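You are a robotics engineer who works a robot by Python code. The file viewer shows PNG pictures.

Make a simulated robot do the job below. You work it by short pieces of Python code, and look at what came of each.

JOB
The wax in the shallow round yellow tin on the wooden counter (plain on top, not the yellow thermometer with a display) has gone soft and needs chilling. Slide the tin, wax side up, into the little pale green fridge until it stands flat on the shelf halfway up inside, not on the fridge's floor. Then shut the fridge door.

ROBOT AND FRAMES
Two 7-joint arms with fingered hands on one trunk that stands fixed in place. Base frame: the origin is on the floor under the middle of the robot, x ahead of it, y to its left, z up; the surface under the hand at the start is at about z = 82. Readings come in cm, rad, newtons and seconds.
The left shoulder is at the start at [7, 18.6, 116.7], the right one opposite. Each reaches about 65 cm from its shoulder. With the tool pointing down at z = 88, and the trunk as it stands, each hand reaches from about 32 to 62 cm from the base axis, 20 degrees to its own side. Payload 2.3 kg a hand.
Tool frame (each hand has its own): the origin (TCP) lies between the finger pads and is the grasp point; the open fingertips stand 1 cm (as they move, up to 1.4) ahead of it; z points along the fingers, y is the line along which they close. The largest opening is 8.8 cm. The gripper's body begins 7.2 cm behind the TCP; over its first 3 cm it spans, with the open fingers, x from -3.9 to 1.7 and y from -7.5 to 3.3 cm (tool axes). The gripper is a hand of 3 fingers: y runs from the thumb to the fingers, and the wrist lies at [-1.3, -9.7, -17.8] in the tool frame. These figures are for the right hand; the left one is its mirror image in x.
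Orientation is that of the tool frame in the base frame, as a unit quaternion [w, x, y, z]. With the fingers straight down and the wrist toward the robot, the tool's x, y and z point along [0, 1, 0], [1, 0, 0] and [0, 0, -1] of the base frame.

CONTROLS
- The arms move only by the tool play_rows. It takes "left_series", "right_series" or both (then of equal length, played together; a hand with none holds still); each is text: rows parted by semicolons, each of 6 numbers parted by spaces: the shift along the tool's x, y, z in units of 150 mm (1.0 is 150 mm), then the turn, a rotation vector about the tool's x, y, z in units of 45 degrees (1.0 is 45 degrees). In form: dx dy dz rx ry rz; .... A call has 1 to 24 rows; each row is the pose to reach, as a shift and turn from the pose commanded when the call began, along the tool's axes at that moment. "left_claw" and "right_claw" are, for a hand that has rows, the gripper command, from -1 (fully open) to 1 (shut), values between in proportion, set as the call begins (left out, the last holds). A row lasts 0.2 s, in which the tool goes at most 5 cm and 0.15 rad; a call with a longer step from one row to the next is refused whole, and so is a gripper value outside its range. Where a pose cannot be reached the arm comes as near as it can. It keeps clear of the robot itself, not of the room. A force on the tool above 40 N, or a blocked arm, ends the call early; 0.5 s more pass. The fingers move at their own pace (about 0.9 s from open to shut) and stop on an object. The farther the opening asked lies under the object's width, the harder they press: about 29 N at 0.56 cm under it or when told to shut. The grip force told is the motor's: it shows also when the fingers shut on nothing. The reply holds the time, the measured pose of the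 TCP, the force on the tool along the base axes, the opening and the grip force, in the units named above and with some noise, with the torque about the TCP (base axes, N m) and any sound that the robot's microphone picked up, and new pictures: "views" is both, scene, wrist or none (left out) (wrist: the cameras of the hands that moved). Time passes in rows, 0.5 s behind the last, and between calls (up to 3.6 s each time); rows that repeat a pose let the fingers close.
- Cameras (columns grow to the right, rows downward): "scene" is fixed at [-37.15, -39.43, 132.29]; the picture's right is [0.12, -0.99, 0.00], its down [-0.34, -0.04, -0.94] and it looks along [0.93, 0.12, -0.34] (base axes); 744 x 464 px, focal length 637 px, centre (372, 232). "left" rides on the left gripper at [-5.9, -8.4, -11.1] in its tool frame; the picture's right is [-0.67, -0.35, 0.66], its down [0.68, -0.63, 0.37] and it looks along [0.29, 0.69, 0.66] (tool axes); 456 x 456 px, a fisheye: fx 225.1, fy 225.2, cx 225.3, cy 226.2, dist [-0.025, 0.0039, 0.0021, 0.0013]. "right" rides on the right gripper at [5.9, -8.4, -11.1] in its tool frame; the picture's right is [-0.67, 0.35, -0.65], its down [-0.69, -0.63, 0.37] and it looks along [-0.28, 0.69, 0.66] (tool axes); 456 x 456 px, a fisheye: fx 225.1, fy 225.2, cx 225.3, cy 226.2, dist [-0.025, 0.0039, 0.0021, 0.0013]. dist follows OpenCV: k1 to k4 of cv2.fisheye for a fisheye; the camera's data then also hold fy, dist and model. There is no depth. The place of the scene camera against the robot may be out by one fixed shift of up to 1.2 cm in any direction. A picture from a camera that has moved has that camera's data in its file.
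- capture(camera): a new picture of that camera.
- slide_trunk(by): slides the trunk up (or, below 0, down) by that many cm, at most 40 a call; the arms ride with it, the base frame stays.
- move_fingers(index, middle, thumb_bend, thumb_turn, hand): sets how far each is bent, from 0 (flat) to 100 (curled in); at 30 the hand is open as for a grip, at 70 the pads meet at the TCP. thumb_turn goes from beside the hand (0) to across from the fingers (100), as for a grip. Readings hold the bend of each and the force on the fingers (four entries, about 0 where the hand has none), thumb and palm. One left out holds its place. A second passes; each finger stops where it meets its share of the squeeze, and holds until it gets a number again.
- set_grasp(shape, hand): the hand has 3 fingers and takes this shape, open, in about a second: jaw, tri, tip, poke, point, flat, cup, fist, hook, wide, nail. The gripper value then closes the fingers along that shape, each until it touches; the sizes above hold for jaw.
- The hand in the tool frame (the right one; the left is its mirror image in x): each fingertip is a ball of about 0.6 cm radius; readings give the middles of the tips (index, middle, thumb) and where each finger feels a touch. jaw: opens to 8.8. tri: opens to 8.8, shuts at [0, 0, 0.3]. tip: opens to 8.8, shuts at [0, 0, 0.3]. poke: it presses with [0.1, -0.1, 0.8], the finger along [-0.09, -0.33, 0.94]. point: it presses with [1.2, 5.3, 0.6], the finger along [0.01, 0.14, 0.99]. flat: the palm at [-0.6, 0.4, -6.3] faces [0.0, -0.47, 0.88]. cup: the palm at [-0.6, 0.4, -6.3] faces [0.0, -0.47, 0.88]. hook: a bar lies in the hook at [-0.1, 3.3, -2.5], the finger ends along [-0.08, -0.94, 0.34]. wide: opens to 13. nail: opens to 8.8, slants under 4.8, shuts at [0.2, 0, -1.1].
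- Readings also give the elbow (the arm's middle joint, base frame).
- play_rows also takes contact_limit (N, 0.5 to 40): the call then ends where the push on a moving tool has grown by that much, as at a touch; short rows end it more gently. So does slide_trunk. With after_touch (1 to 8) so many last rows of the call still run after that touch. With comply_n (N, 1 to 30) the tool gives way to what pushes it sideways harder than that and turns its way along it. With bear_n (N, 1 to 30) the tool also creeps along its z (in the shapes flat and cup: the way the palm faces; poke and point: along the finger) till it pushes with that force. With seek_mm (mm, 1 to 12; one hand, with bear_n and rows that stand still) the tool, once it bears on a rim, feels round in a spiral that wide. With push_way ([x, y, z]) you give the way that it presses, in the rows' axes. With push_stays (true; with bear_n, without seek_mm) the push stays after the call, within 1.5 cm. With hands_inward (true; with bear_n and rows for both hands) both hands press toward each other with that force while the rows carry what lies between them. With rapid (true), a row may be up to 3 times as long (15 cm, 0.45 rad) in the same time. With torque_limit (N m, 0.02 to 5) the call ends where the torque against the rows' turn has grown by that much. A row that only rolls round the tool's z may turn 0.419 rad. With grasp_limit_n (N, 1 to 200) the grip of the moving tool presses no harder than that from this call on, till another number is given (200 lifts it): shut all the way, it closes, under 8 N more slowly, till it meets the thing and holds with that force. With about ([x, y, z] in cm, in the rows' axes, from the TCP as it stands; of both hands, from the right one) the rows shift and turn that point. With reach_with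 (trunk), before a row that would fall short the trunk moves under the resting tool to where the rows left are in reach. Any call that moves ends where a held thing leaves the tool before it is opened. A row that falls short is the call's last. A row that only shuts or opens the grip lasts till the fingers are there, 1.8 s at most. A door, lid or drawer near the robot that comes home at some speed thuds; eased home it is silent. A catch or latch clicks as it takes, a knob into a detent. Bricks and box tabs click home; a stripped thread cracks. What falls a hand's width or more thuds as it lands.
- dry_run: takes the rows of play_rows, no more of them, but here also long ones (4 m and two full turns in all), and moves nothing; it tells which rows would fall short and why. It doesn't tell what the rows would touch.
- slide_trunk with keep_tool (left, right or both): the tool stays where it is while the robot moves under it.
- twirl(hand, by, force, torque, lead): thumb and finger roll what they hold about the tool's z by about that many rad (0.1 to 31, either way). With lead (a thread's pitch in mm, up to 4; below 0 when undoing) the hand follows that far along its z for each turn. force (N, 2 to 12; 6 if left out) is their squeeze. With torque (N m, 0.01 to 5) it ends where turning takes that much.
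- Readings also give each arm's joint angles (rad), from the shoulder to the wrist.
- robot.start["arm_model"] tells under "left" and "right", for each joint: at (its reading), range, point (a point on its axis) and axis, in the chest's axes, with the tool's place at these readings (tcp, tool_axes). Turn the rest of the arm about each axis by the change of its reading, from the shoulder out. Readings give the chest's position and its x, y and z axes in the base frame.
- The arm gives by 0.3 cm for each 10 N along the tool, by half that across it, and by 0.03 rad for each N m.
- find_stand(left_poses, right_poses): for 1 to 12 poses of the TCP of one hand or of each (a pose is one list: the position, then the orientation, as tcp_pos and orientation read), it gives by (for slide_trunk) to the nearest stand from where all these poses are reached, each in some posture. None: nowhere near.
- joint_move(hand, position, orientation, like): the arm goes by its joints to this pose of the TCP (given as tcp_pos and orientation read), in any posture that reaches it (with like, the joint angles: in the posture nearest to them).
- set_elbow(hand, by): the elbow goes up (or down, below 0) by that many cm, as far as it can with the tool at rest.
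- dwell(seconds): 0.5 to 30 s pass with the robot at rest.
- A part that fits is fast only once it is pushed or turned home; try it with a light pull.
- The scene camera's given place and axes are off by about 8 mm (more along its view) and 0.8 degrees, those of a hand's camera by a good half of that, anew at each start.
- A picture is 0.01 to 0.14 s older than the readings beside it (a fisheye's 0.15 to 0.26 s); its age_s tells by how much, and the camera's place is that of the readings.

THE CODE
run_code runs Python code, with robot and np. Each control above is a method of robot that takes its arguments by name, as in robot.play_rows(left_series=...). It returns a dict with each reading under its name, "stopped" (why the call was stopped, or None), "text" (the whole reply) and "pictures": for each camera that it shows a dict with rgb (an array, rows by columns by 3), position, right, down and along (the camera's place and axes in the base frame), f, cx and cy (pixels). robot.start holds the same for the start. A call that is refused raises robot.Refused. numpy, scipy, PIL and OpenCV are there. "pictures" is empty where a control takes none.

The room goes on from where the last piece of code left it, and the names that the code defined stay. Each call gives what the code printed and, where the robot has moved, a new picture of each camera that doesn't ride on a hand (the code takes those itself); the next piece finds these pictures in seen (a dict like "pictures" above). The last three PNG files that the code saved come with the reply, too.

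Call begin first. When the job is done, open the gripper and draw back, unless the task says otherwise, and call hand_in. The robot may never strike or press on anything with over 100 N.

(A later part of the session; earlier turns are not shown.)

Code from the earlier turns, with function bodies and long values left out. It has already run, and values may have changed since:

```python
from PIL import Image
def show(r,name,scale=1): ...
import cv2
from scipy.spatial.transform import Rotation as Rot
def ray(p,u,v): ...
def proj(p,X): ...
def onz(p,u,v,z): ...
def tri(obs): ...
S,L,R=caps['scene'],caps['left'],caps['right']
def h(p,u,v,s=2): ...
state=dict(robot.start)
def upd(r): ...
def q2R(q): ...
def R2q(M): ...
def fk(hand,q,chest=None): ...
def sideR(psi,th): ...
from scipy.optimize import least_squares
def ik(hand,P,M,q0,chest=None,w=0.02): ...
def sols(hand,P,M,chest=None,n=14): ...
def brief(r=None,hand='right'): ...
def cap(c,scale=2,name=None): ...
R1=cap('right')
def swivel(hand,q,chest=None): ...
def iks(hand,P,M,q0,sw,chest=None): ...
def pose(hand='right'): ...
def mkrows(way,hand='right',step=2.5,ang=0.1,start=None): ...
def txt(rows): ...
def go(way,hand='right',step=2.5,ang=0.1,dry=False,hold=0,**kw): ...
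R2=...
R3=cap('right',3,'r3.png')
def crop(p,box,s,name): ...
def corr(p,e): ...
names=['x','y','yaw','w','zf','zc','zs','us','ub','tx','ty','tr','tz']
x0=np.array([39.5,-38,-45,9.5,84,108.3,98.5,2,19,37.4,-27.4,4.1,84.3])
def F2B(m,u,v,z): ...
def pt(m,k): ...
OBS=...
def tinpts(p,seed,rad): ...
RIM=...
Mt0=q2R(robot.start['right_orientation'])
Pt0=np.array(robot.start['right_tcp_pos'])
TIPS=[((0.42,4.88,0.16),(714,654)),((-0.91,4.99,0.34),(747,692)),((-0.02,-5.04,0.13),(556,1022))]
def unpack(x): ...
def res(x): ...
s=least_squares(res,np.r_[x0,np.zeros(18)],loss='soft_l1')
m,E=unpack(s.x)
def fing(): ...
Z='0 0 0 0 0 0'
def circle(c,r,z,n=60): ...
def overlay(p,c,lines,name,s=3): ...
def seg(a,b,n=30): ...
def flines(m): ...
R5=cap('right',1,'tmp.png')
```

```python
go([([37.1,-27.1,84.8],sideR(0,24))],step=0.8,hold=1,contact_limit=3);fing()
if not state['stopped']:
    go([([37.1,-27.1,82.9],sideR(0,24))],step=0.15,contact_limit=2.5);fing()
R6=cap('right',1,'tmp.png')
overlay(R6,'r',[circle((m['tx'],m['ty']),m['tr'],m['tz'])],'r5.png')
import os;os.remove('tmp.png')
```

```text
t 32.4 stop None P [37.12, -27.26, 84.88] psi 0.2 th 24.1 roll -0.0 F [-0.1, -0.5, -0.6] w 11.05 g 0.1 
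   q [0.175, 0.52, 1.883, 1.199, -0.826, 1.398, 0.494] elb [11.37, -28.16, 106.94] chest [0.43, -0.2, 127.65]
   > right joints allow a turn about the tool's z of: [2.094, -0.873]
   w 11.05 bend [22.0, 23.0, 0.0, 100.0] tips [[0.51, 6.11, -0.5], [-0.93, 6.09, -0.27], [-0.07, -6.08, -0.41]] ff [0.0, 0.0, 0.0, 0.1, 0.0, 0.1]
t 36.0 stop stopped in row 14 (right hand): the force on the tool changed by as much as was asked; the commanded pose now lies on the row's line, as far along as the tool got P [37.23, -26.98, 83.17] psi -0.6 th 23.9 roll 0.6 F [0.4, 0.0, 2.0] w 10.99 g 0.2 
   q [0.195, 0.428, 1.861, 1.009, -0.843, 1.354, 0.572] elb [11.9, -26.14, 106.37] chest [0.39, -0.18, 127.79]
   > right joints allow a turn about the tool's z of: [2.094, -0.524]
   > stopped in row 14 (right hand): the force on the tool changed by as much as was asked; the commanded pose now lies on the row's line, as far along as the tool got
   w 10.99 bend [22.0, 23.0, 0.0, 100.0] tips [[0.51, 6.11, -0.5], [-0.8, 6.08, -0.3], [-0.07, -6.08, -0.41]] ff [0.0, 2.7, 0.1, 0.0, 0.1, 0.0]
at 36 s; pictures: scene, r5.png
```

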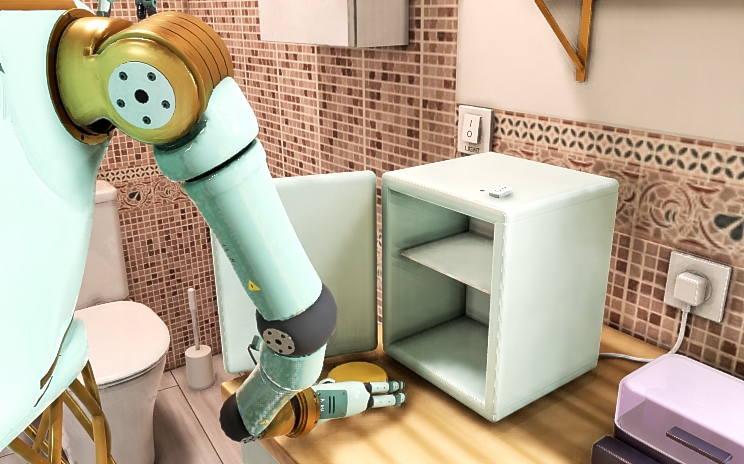

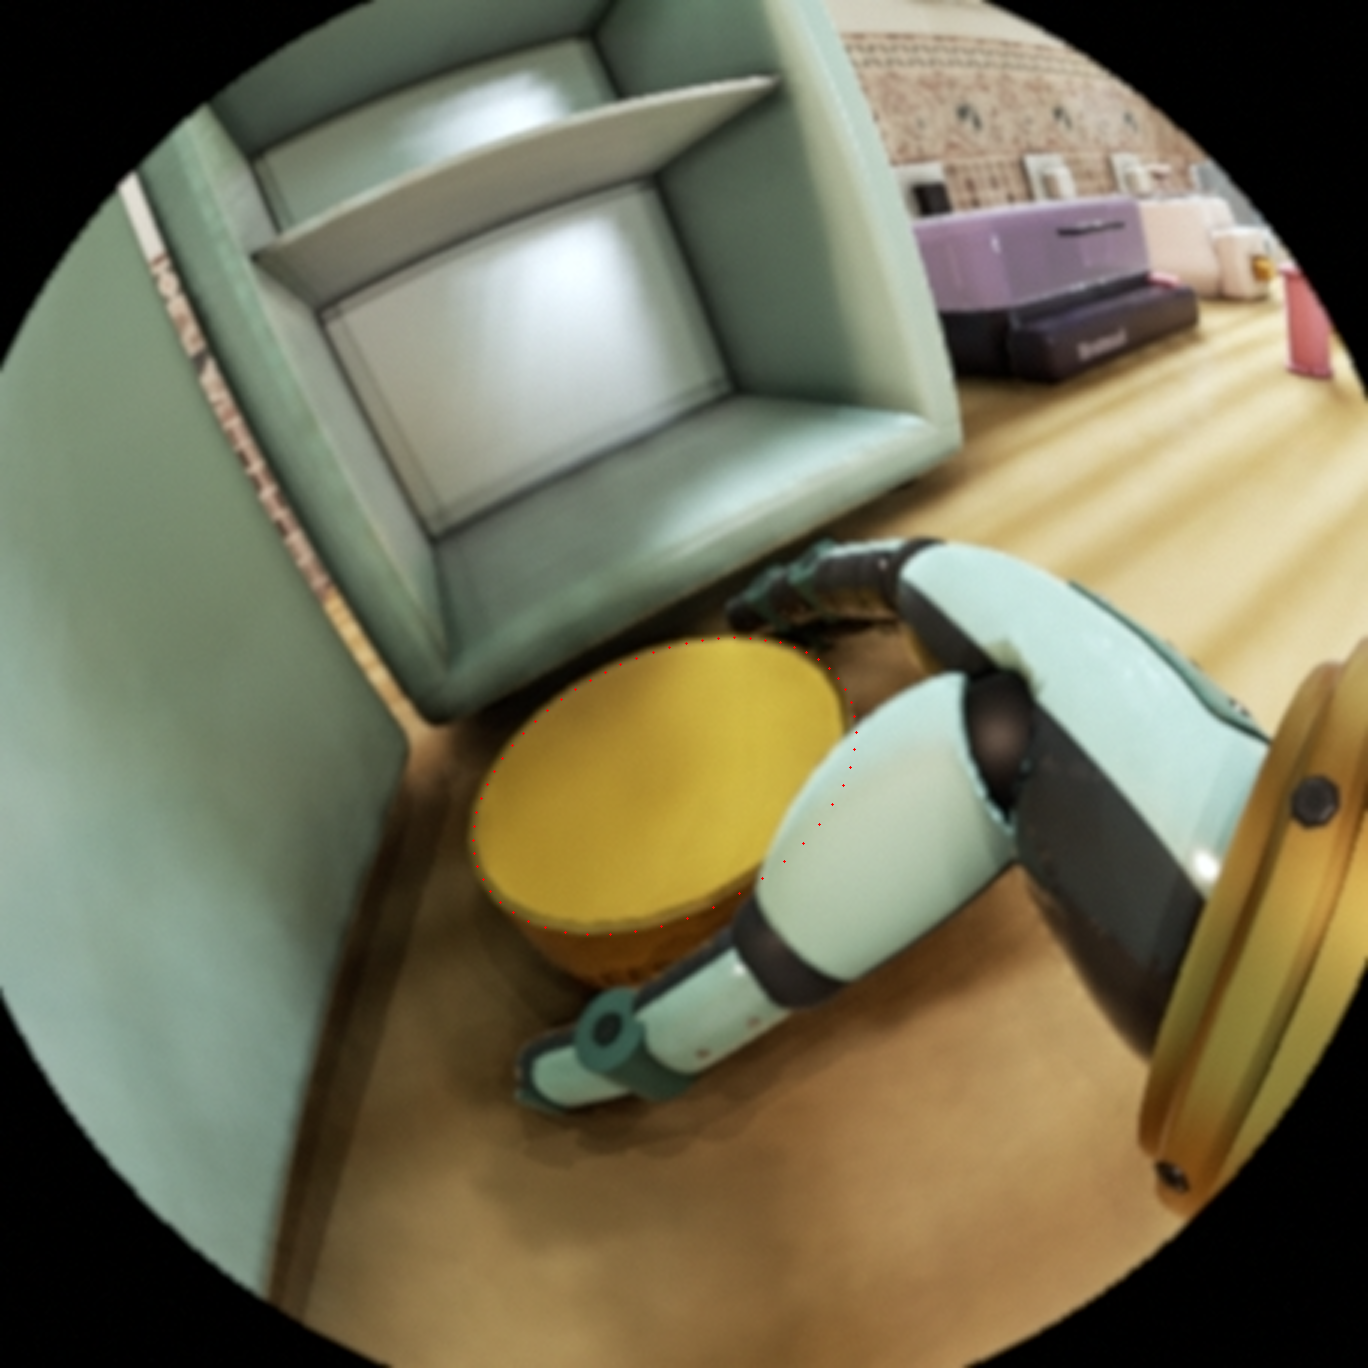

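```python
go([([37.1,-27.1,83.68],sideR(0,24))],step=0.3,hold=1);fing()
upd(robot.play_rows(right_series=';'.join([Z]*3),right_claw=-0.45,grasp_limit_n=7));brief();fing()
r=upd(robot.play_rows(right_series=';'.join([Z]*6),right_claw=1,grasp_limit_n=7));brief();fing()
r=upd(robot.play_rows(right_series=';'.join([Z]*4),right_claw=1,grasp_limit_n=14));print(r['text'])
def snap(c='right'): return robot.capture(camera=c)['pictures'][c]
R7=snap()
overlay(R7,'r',[circle((m['tx'],m['ty']),m['tr'],m['tz'])],'r5.png')
```

```text
t 37.0 stop None P [37.01, -27.26, 83.64] psi -0.2 th 24.3 roll -0.2 F [-0.1, -0.1, -0.2] w 10.99 g 0.1 
   q [0.187, 0.469, 1.866, 1.086, -0.827, 1.367, 0.548] elb [11.61, -26.91, 106.64] chest [0.38, -0.17, 127.77]
   > right joints allow a turn about the tool's z of: [2.094, -0.524]
   w 10.99 bend [22.0, 23.0, 0.0, 100.0] tips [[0.51, 6.11, -0.5], [-1.0, 6.1, -0.23], [-0.07, -6.08, -0.41]] ff [0.1, 0.0, 0.0, 0.0, 0.0, 0.0]
t 38.4 stop None P [37.04, -27.26, 83.64] psi -0.2 th 24.3 roll -0.2 F [0.2, 0.6, 0.1] w 9.37 g 0.0 
   q [0.187, 0.468, 1.866, 1.086, -0.827, 1.367, 0.55] elb [11.61, -26.91, 106.64] chest [0.4, -0.17, 127.77]
   w 9.37 bend [29.0, 29.0, 38.0, 97.0] tips [[0.53, 5.2, 0.08], [-0.88, 5.19, 0.22], [-0.01, -5.38, 0.0]] ff [0.0, 0.1, 0.0, 0.0, 0.0, 0.0]
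t 40.1 stop None P [37.02, -27.27, 83.65] psi -0.2 th 24.2 roll -0.0 F [-0.2, 0.3, 1.2] w 7.92 g 7.3 
   q [0.187, 0.468, 1.866, 1.084, -0.829, 1.367, 0.55] elb [11.48, -26.76, 106.78] chest [0.37, -0.15, 127.77]
   w 7.92 bend [31.0, 35.0, 34.0, 97.0] tips [[0.49, 4.76, 0.21], [-0.91, 4.41, 0.27], [-0.05, -4.94, 0.24]] ff [7.4, 4.1, 0.0, 0.1, 11.3, 0.0]
time_s: 41.0
left_tcp_pos: [32.64, -2.86, 132.22]
left_orientation: [-0.002, 0.707, 0.707, 0.0]
left_ft_force: [-0.3, 0.1, 0.5]
left_mean force: [-0.23, -0.08, -0.1]
left_wrist_torque: [-0.01, 0.0, 0.03]
left_width: 8.74
left_grasp_force: 0.2
left_shape: jaw
left_bend: [30.0, 30.0, 30.0, 97.0]
left_finger forces: [0.1, 0.0, 0.1, 0.1, 0.1, 0.1]
left_fingertips: [[-0.53, 4.84, 0.19], [0.95, 4.98, 0.38], [0.03, -4.98, 0.07]]
left_joint angles: [2.559, 0.129, 1.536, 1.604, 1.909, 1.571, -1.672]
left_elbow: [19.64, 19.5, 146.65]
right_tcp_pos: [37.03, -27.22, 83.67]
right_orientation: [0.001, 0.84, -0.002, 0.543]
right_ft_force: [-0.3, 0.7, 1.6]
right_mean force: [-0.47, 0.27, 0.37]
right_wrist_torque: [-0.09, 0.02, -0.06]
right_width: 8.07
right_grasp_force: 14.3
right_shape: wide
right_bend: [34.0, 35.0, 33.0, 98.0]
right_finger forces: [10.9, 7.7, 0.0, 0.0, 19.7, 0.0]
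right_fingertips: [[0.47, 4.6, 0.31], [-0.85, 4.46, 0.28], [0.07, -4.8, 0.14]]
right_touch: [[0.44, 3.99, -0.95], [-0.88, 4.11, 0.3], [0.16, -3.79, -1.51]]
right_joint angles: [0.187, 0.468, 1.866, 1.084, -0.829, 1.367, 0.55]
right_elbow: [11.48, -26.76, 106.78]
right joints allow a turn about the tool's z of: [2.094, -0.524]
trunk travel left (down, up): [-83.5, 0.5]
chest position: [0.33, -0.15, 127.73]
chest axes: [[1.0, 0.0001, -0.0027], [-0.0001, 1.0, 0.0011], [0.0027, -0.0011, 1.0]]
at 41 s; pictures: scene, r5.png
```

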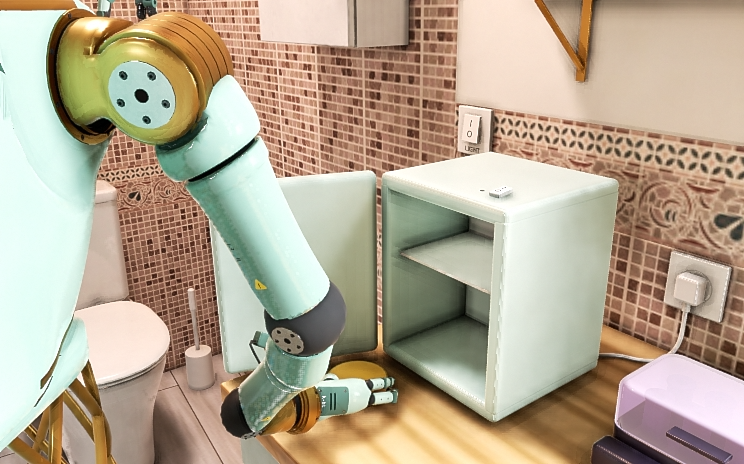

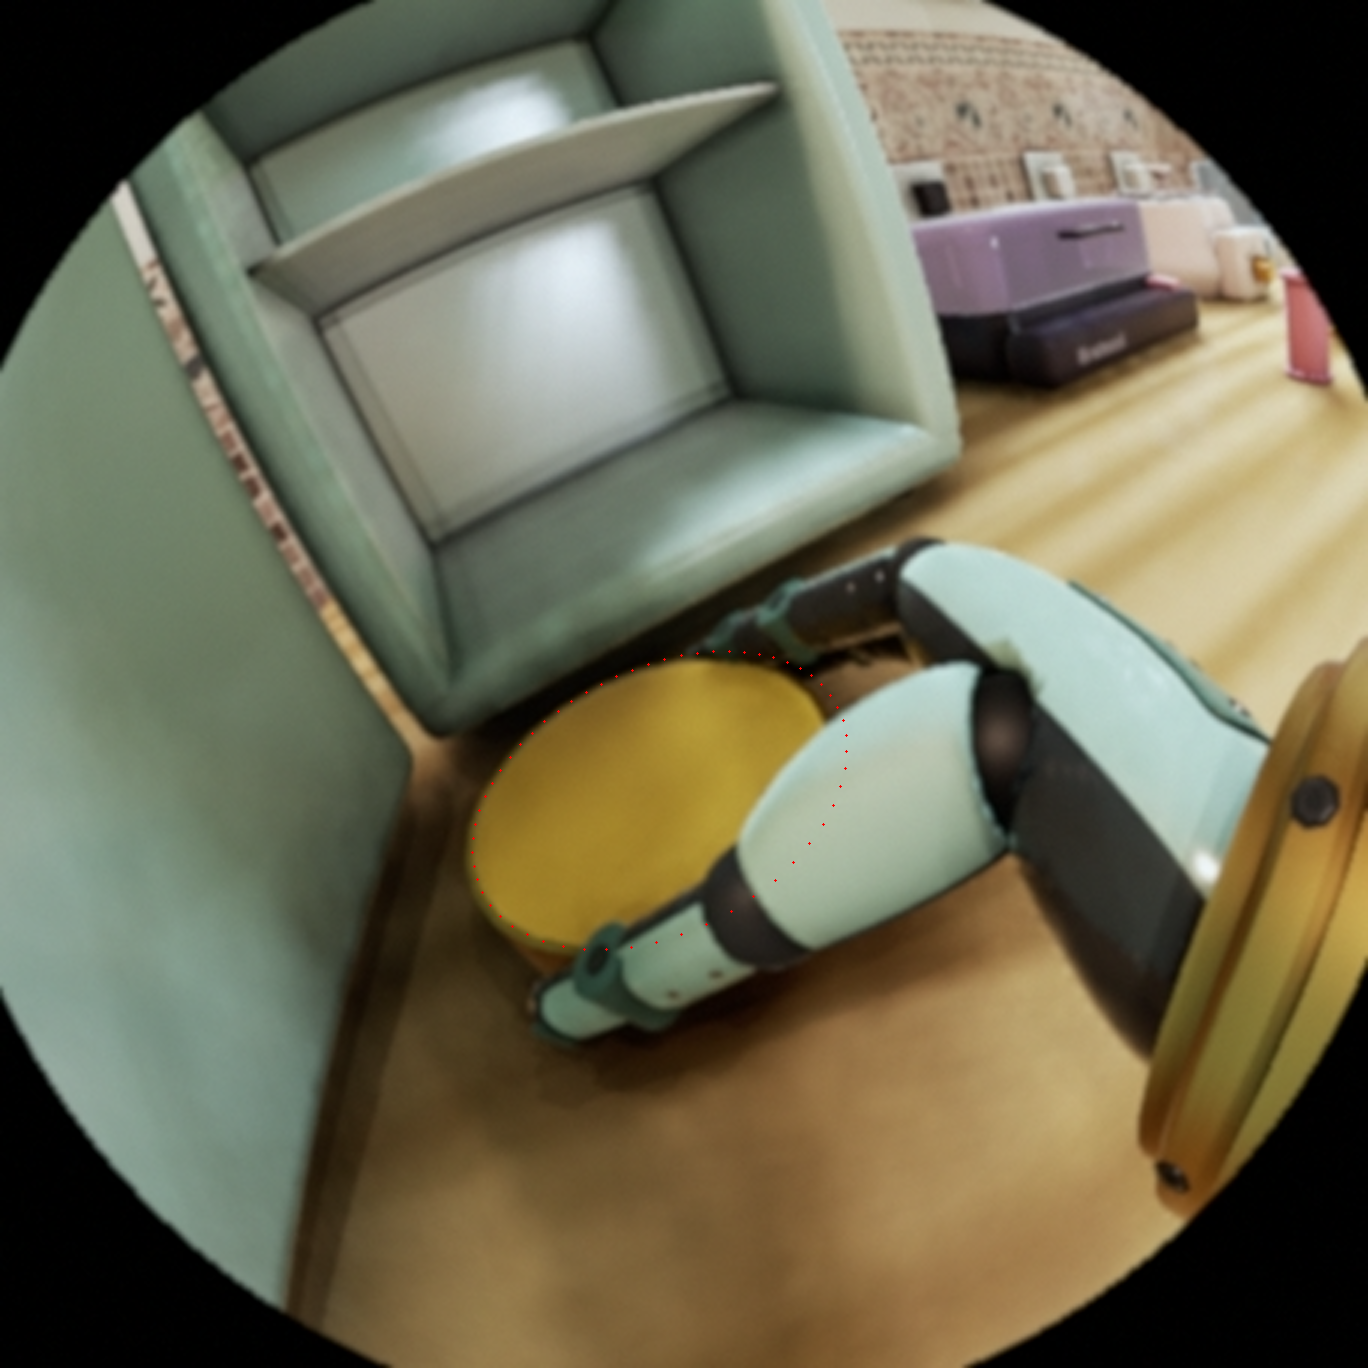

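```python
Pg,Mg=pose()
tin_t=Mg.T@(np.array([m['tx']-0.02,m['ty']+0.15,m['tz']])-Pg); up_t=Mg.T@np.array([0,0,1.])
print(tin_t,up_t)
def tinlines():
    P,M=pose();a=np.linspace(0,2*np.pi,60)
    e1=np.array([0,1.,0]);e1-=up_t*(e1@up_t);e1/=np.linalg.norm(e1);e2=np.cross(up_t,e1)
    c=tin_t+m['tr']*(np.outer(np.cos(a),e1)+np.outer(np.sin(a),e2))
    return [P+c@M.T,P+(c-2.45*up_t)@M.T]
go([([37.0,-27.2,86.7],sideR(0,24))],step=0.5,hold=3);fing();print(state.get('right_touch'),state.get('right_mean force'))
R8=snap();overlay(R8,'r',tinlines(),'r5.png')
S8=snap('scene');overlay(S8,'s',tinlines(),'s5.png',s=6)
Image.open('s5.png').crop((1500,1900,2700,2700)).save('s5.png')
```

```text
[ 0.78 -0.25 -0.45] [ 0.91 -0.   -0.41]
t 43.1 stop None P [36.97, -27.15, 86.66] psi 0.3 th 23.8 roll -0.3 F [-0.3, 0.3, -1.0] w 7.82 g 13.8 
   q [0.175, 0.592, 1.869, 1.351, -0.794, 1.457, 0.443] elb [11.39, -29.45, 107.99] chest [0.5, -0.36, 127.69]
   > right joints allow a turn about the tool's z of: [2.094, -1.222]
   w 7.82 bend [34.0, 35.0, 33.0, 98.0] tips [[0.47, 4.6, 0.31], [-1.04, 4.5, 0.27], [-0.14, -4.67, 0.27]] ff [9.3, 7.8, 0.1, 0.1, 17.5, 0.1]
[[0.5, 4.12, -0.69], [-1.03, 4.19, 0.3], [0.14, -3.81, -1.55]] [-0.32, 0.11, -1.39]
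at 43 s; pictures: scene, r5.png, s5.png
```

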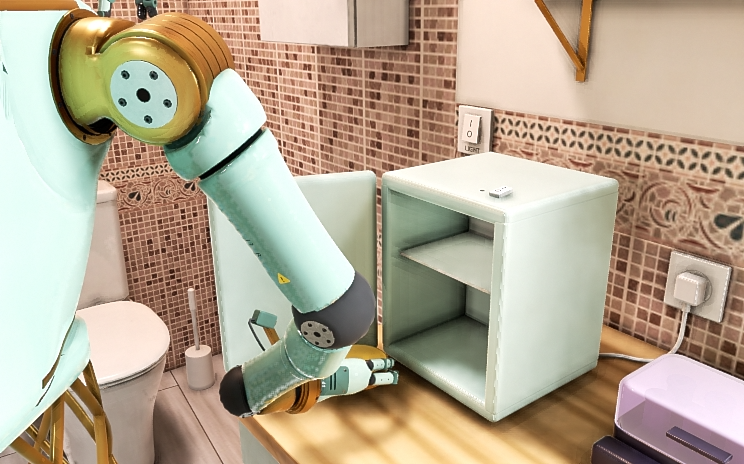

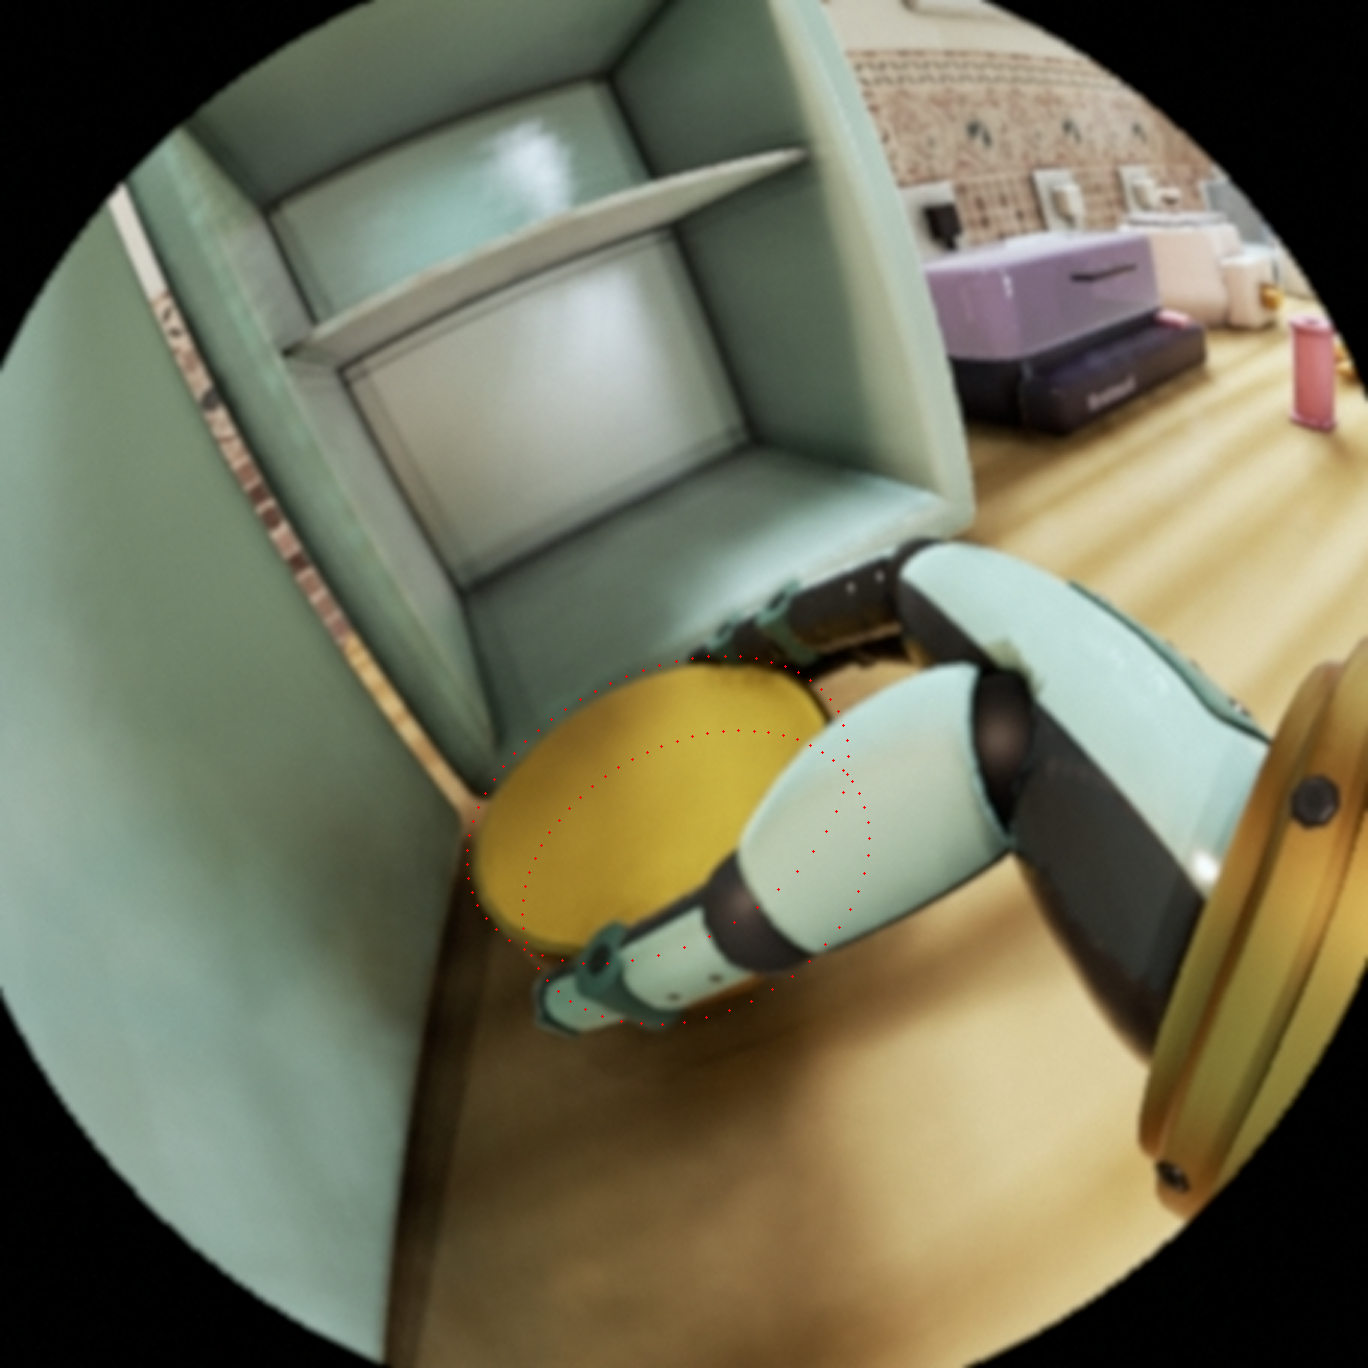

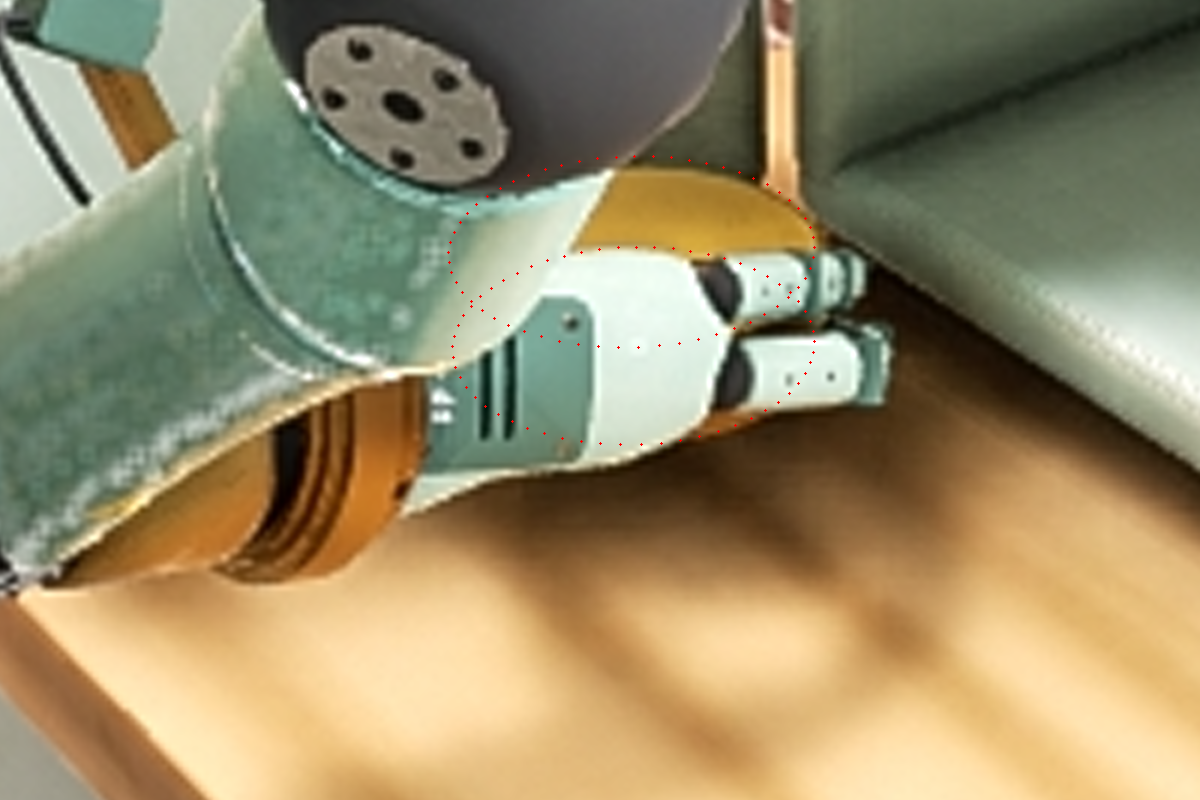

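```python
def B2F(X):
    a=np.radians(m['yaw']);d=np.array(X,float)-[m['x'],m['y'],0]
    return np.array([d[...,0]*np.cos(a)+d[...,1]*np.sin(a),-d[...,0]*np.sin(a)+d[...,1]*np.cos(a),d[...,2]]).T
w1=[([36.3,-28.8,94],sideR(0,24)),(F2B(m,-7,2.5,102.4),sideR(0,24))]
w2=[(F2B(m,-3,1.5,102.4),sideR(-6,24)),(F2B(m,8,1.5,102.3),sideR(-10,24))]
r=go(w1+w2,dry=True)
if 'fall short' not in r['text']:
    go(w1,step=1.0,hold=2);fing();print(state.get('right_touch'),state.get('right_mean force'),B2F(pose()[0]))
    R9=snap();overlay(R9,'r',tinlines()+flines(m),'r5.png')
```

```text
every row is in reach
right fingertips at the last pose, as now bent (base frame): [[45.1, -46.6, 102.6], [44.6, -46.4, 101.2], [46.4, -37.5, 102.1]]
t 47.2 stop None P [35.54, -30.81, 102.29] psi -0.2 th 24.1 roll -0.0 F [-0.5, -0.5, -1.6] w 7.79 g 13.5 
   q [0.185, 1.14, 1.977, 2.292, -0.583, 1.758, 0.124] elb [10.02, -38.53, 116.53] chest [0.52, -0.32, 127.56]
   > right joints allow a turn about the tool's z of: [2.094, -4.014]
   w 7.79 bend [39.0, 35.0, 35.0, 98.0] tips [[0.52, 3.81, 0.47], [-1.09, 4.57, 0.43], [0.01, -4.43, 0.25]] ff [2.8, 10.0, 0.0, 0.1, 11.3, 0.0]
[[0.27, 4.17, 0.79], [-0.99, 4.18, 0.34], [-0.02, -4.06, -0.15]] [-0.29, -0.16, -1.24] [ -6.99   2.49 102.29]
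at 47 s; pictures: scene, r5.png
```

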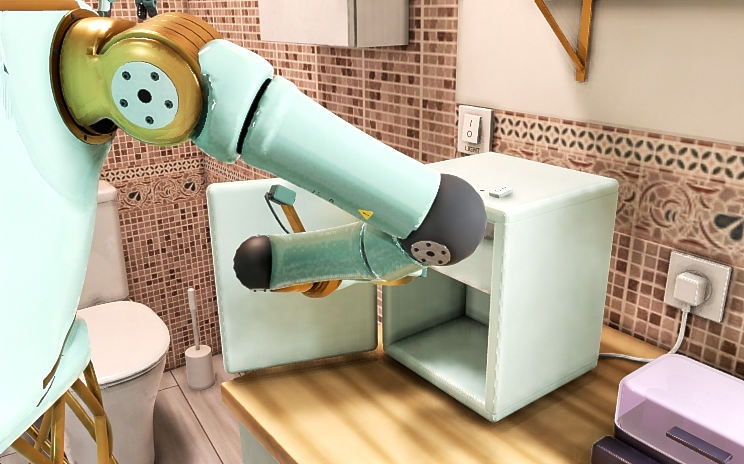

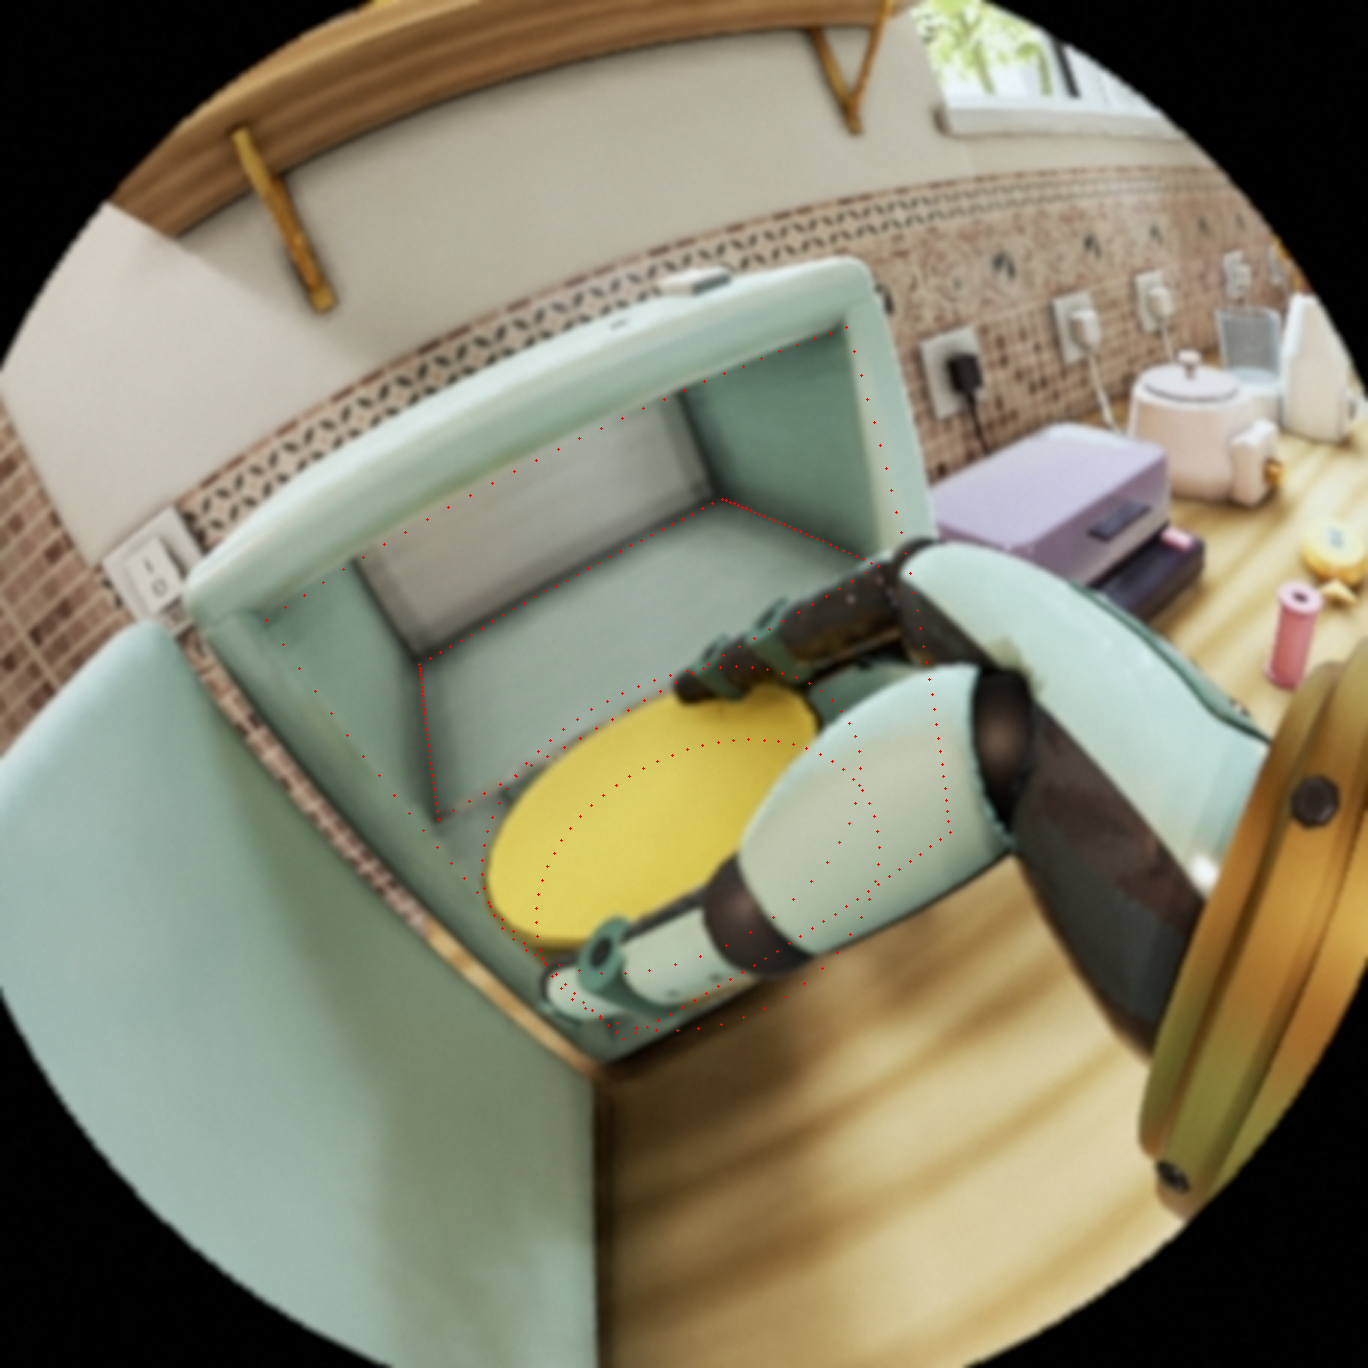

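```python
r=robot.capture(camera='right');R10=r['pictures']['right'];print(r['text'][:1500])
def fit_tin(p,pts,s=3,P=None,M=None,touch=()):
    pc=corr(p,E['r'])
    if P is None:P,M=pose()
    def f(x):
        n=np.array([x[3],x[4],1.]);n/=np.linalg.norm(n);c=x[:3];out=[]
        for u,v in pts:
            o,d=ray(pc,*h(p,u,v,s)[1:]);X=o+d*((c-o)@n)/(d@n);out.append((np.linalg.norm(X-c)-m['tr'])/0.06)
        for t in touch:
            d=P+M@np.array(t)-c;out.append((np.linalg.norm(d-n*(d@n))-4.08)/0.15)
        out+=list((c[:2]-(P+M@tin_t)[:2])/0.6)
        return out
    s_=least_squares(f,np.r_[P+M@tin_t,0,0]);x=s_.x
    print('centre-TCP',x[:3]-P,'tilt fwd/left deg',np.degrees(np.arctan(x[3:])),'res',np.round(s_.fun,1));return x
x9=fit_tin(R9,[(485,865),(500,812),(540,772),(600,730),(660,699),(780,686),(810,708),(818,728),(500,915),(540,943),(575,948)],touch=[[-0.99,4.18,0.34],[-0.02,-4.06,-0.15]])
a=np.asarray(R9['rgb'])[200:350,140:300];b=np.asarray(R10['rgb'])[200:350,140:300]
Image.fromarray(np.hstack([a,b]).astype(np.uint8)).resize((1600,750),Image.BICUBIC).save('cmp.png')
```

```text
taken
centre-TCP [ 0.66 -0.14  0.4 ] tilt fwd/left deg [ 6.33 -5.75] res [-1.4  3.1 -0.2 -2.3  0.5  1.8 -0.3 -1.7 -1.7  0.4  1.   0.9  0.8  1.2 -0.7]
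at 47 s; pictures: cmp.png
```

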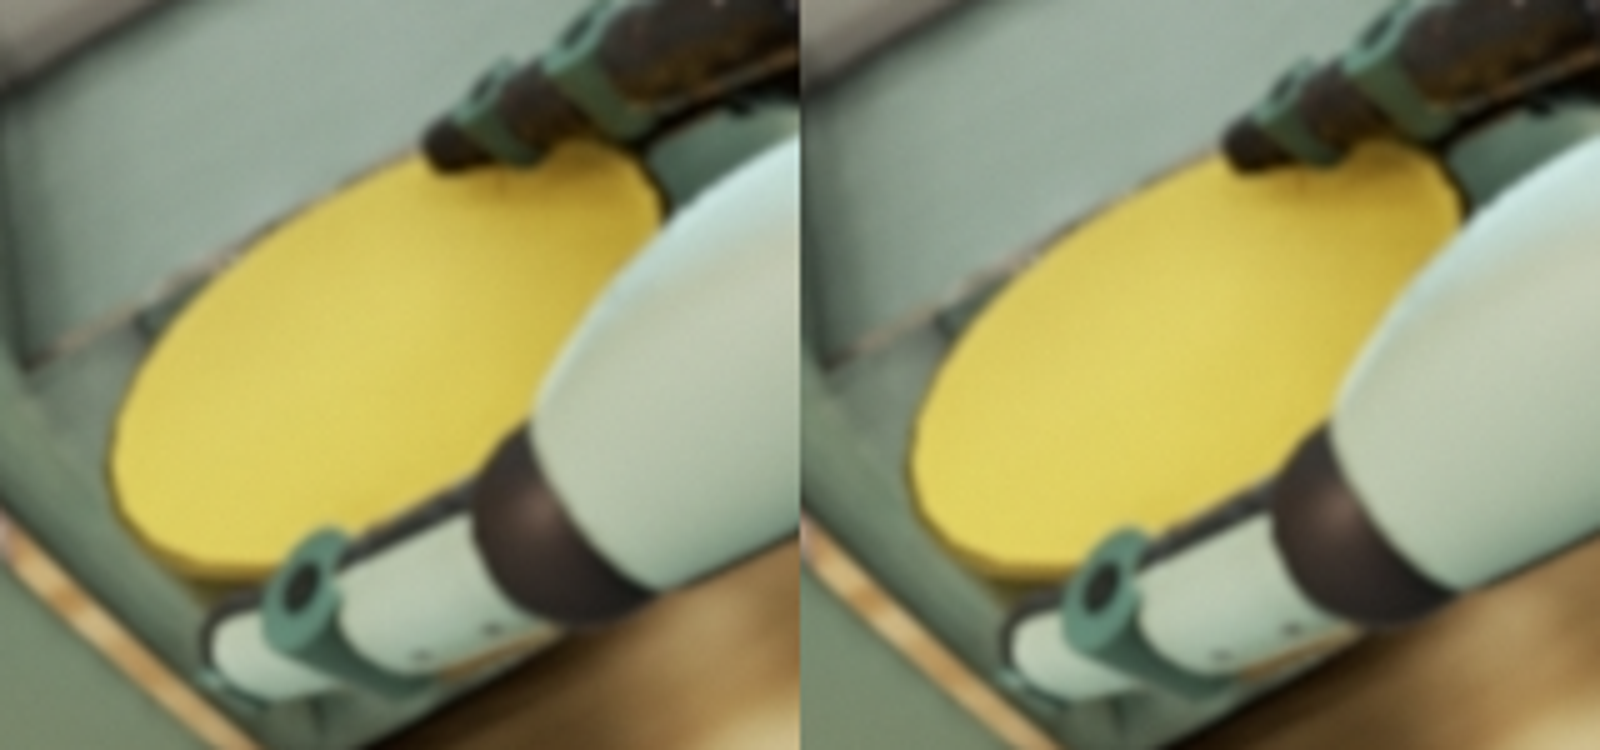

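```python
go([(F2B(m,-3.5,1.5,103.0),sideR(-6,19))],step=0.8,ang=0.04);fing();print(state.get('right_touch'),B2F(pose()[0]))
R11=snap()
ff=state['right_finger forces']
if state['right_width']>7.0 and ff[4]>6 and not state['stopped']:
    go([(F2B(m,4.5,1.5,102.9),sideR(-9,19))],step=0.5,contact_limit=4);fing();print(state.get('right_touch'),B2F(pose()[0]))
R12=snap()
overlay(R11,'r',flines(m),'r4.png');overlay(R12,'r',flines(m),'r5.png')
```

```text
t 48.7 stop None P [37.38, -33.95, 103.12] psi -5.9 th 19.0 roll -0.3 F [-0.1, 0.1, -0.8] w 7.79 g 13.6 
   q [0.188, 1.136, 2.065, 2.182, -0.559, 1.726, 0.202] elb [10.43, -38.4, 116.54] chest [0.36, -0.37, 127.68]
   > right joints allow a turn about the tool's z of: [5.934, -5.236]
   w 7.79 bend [39.0, 35.0, 35.0, 99.0] tips [[0.52, 3.81, 0.47], [-1.09, 4.57, 0.43], [-0.06, -4.37, 0.32]] ff [2.6, 10.2, 0.0, 0.0, 11.3, 0.0]
[[0.24, 3.99, 0.86], [-1.05, 4.16, 0.27], [-0.08, -4.14, -0.1]] [ -3.48   1.55 103.12]
t 53.0 stop None P [42.93, -39.49, 102.88] psi -9.1 th 18.7 roll 0.2 F [0.7, 0.0, -0.8] w 7.77 g 13.9 
   q [0.346, 1.133, 2.119, 1.888, -0.407, 1.48, 0.197] elb [12.21, -38.53, 117.24] chest [0.53, -0.25, 127.63]
   > right joints allow a turn about the tool's z of: [2.094, -3.316]
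   w 7.77 bend [39.0, 35.0, 35.0, 99.0] tips [[0.36, 3.79, 0.5], [-1.09, 4.57, 0.43], [-0.06, -4.37, 0.32]] ff [3.1, 10.1, 0.0, 0.0, 11.2, 0.1]
[[0.21, 4.03, 0.72], [-0.99, 4.22, 0.41], [-0.02, -4.08, -0.06]] [  4.37   1.5  102.88]
at 53 s; pictures: scene, r4.png, r5.png
```

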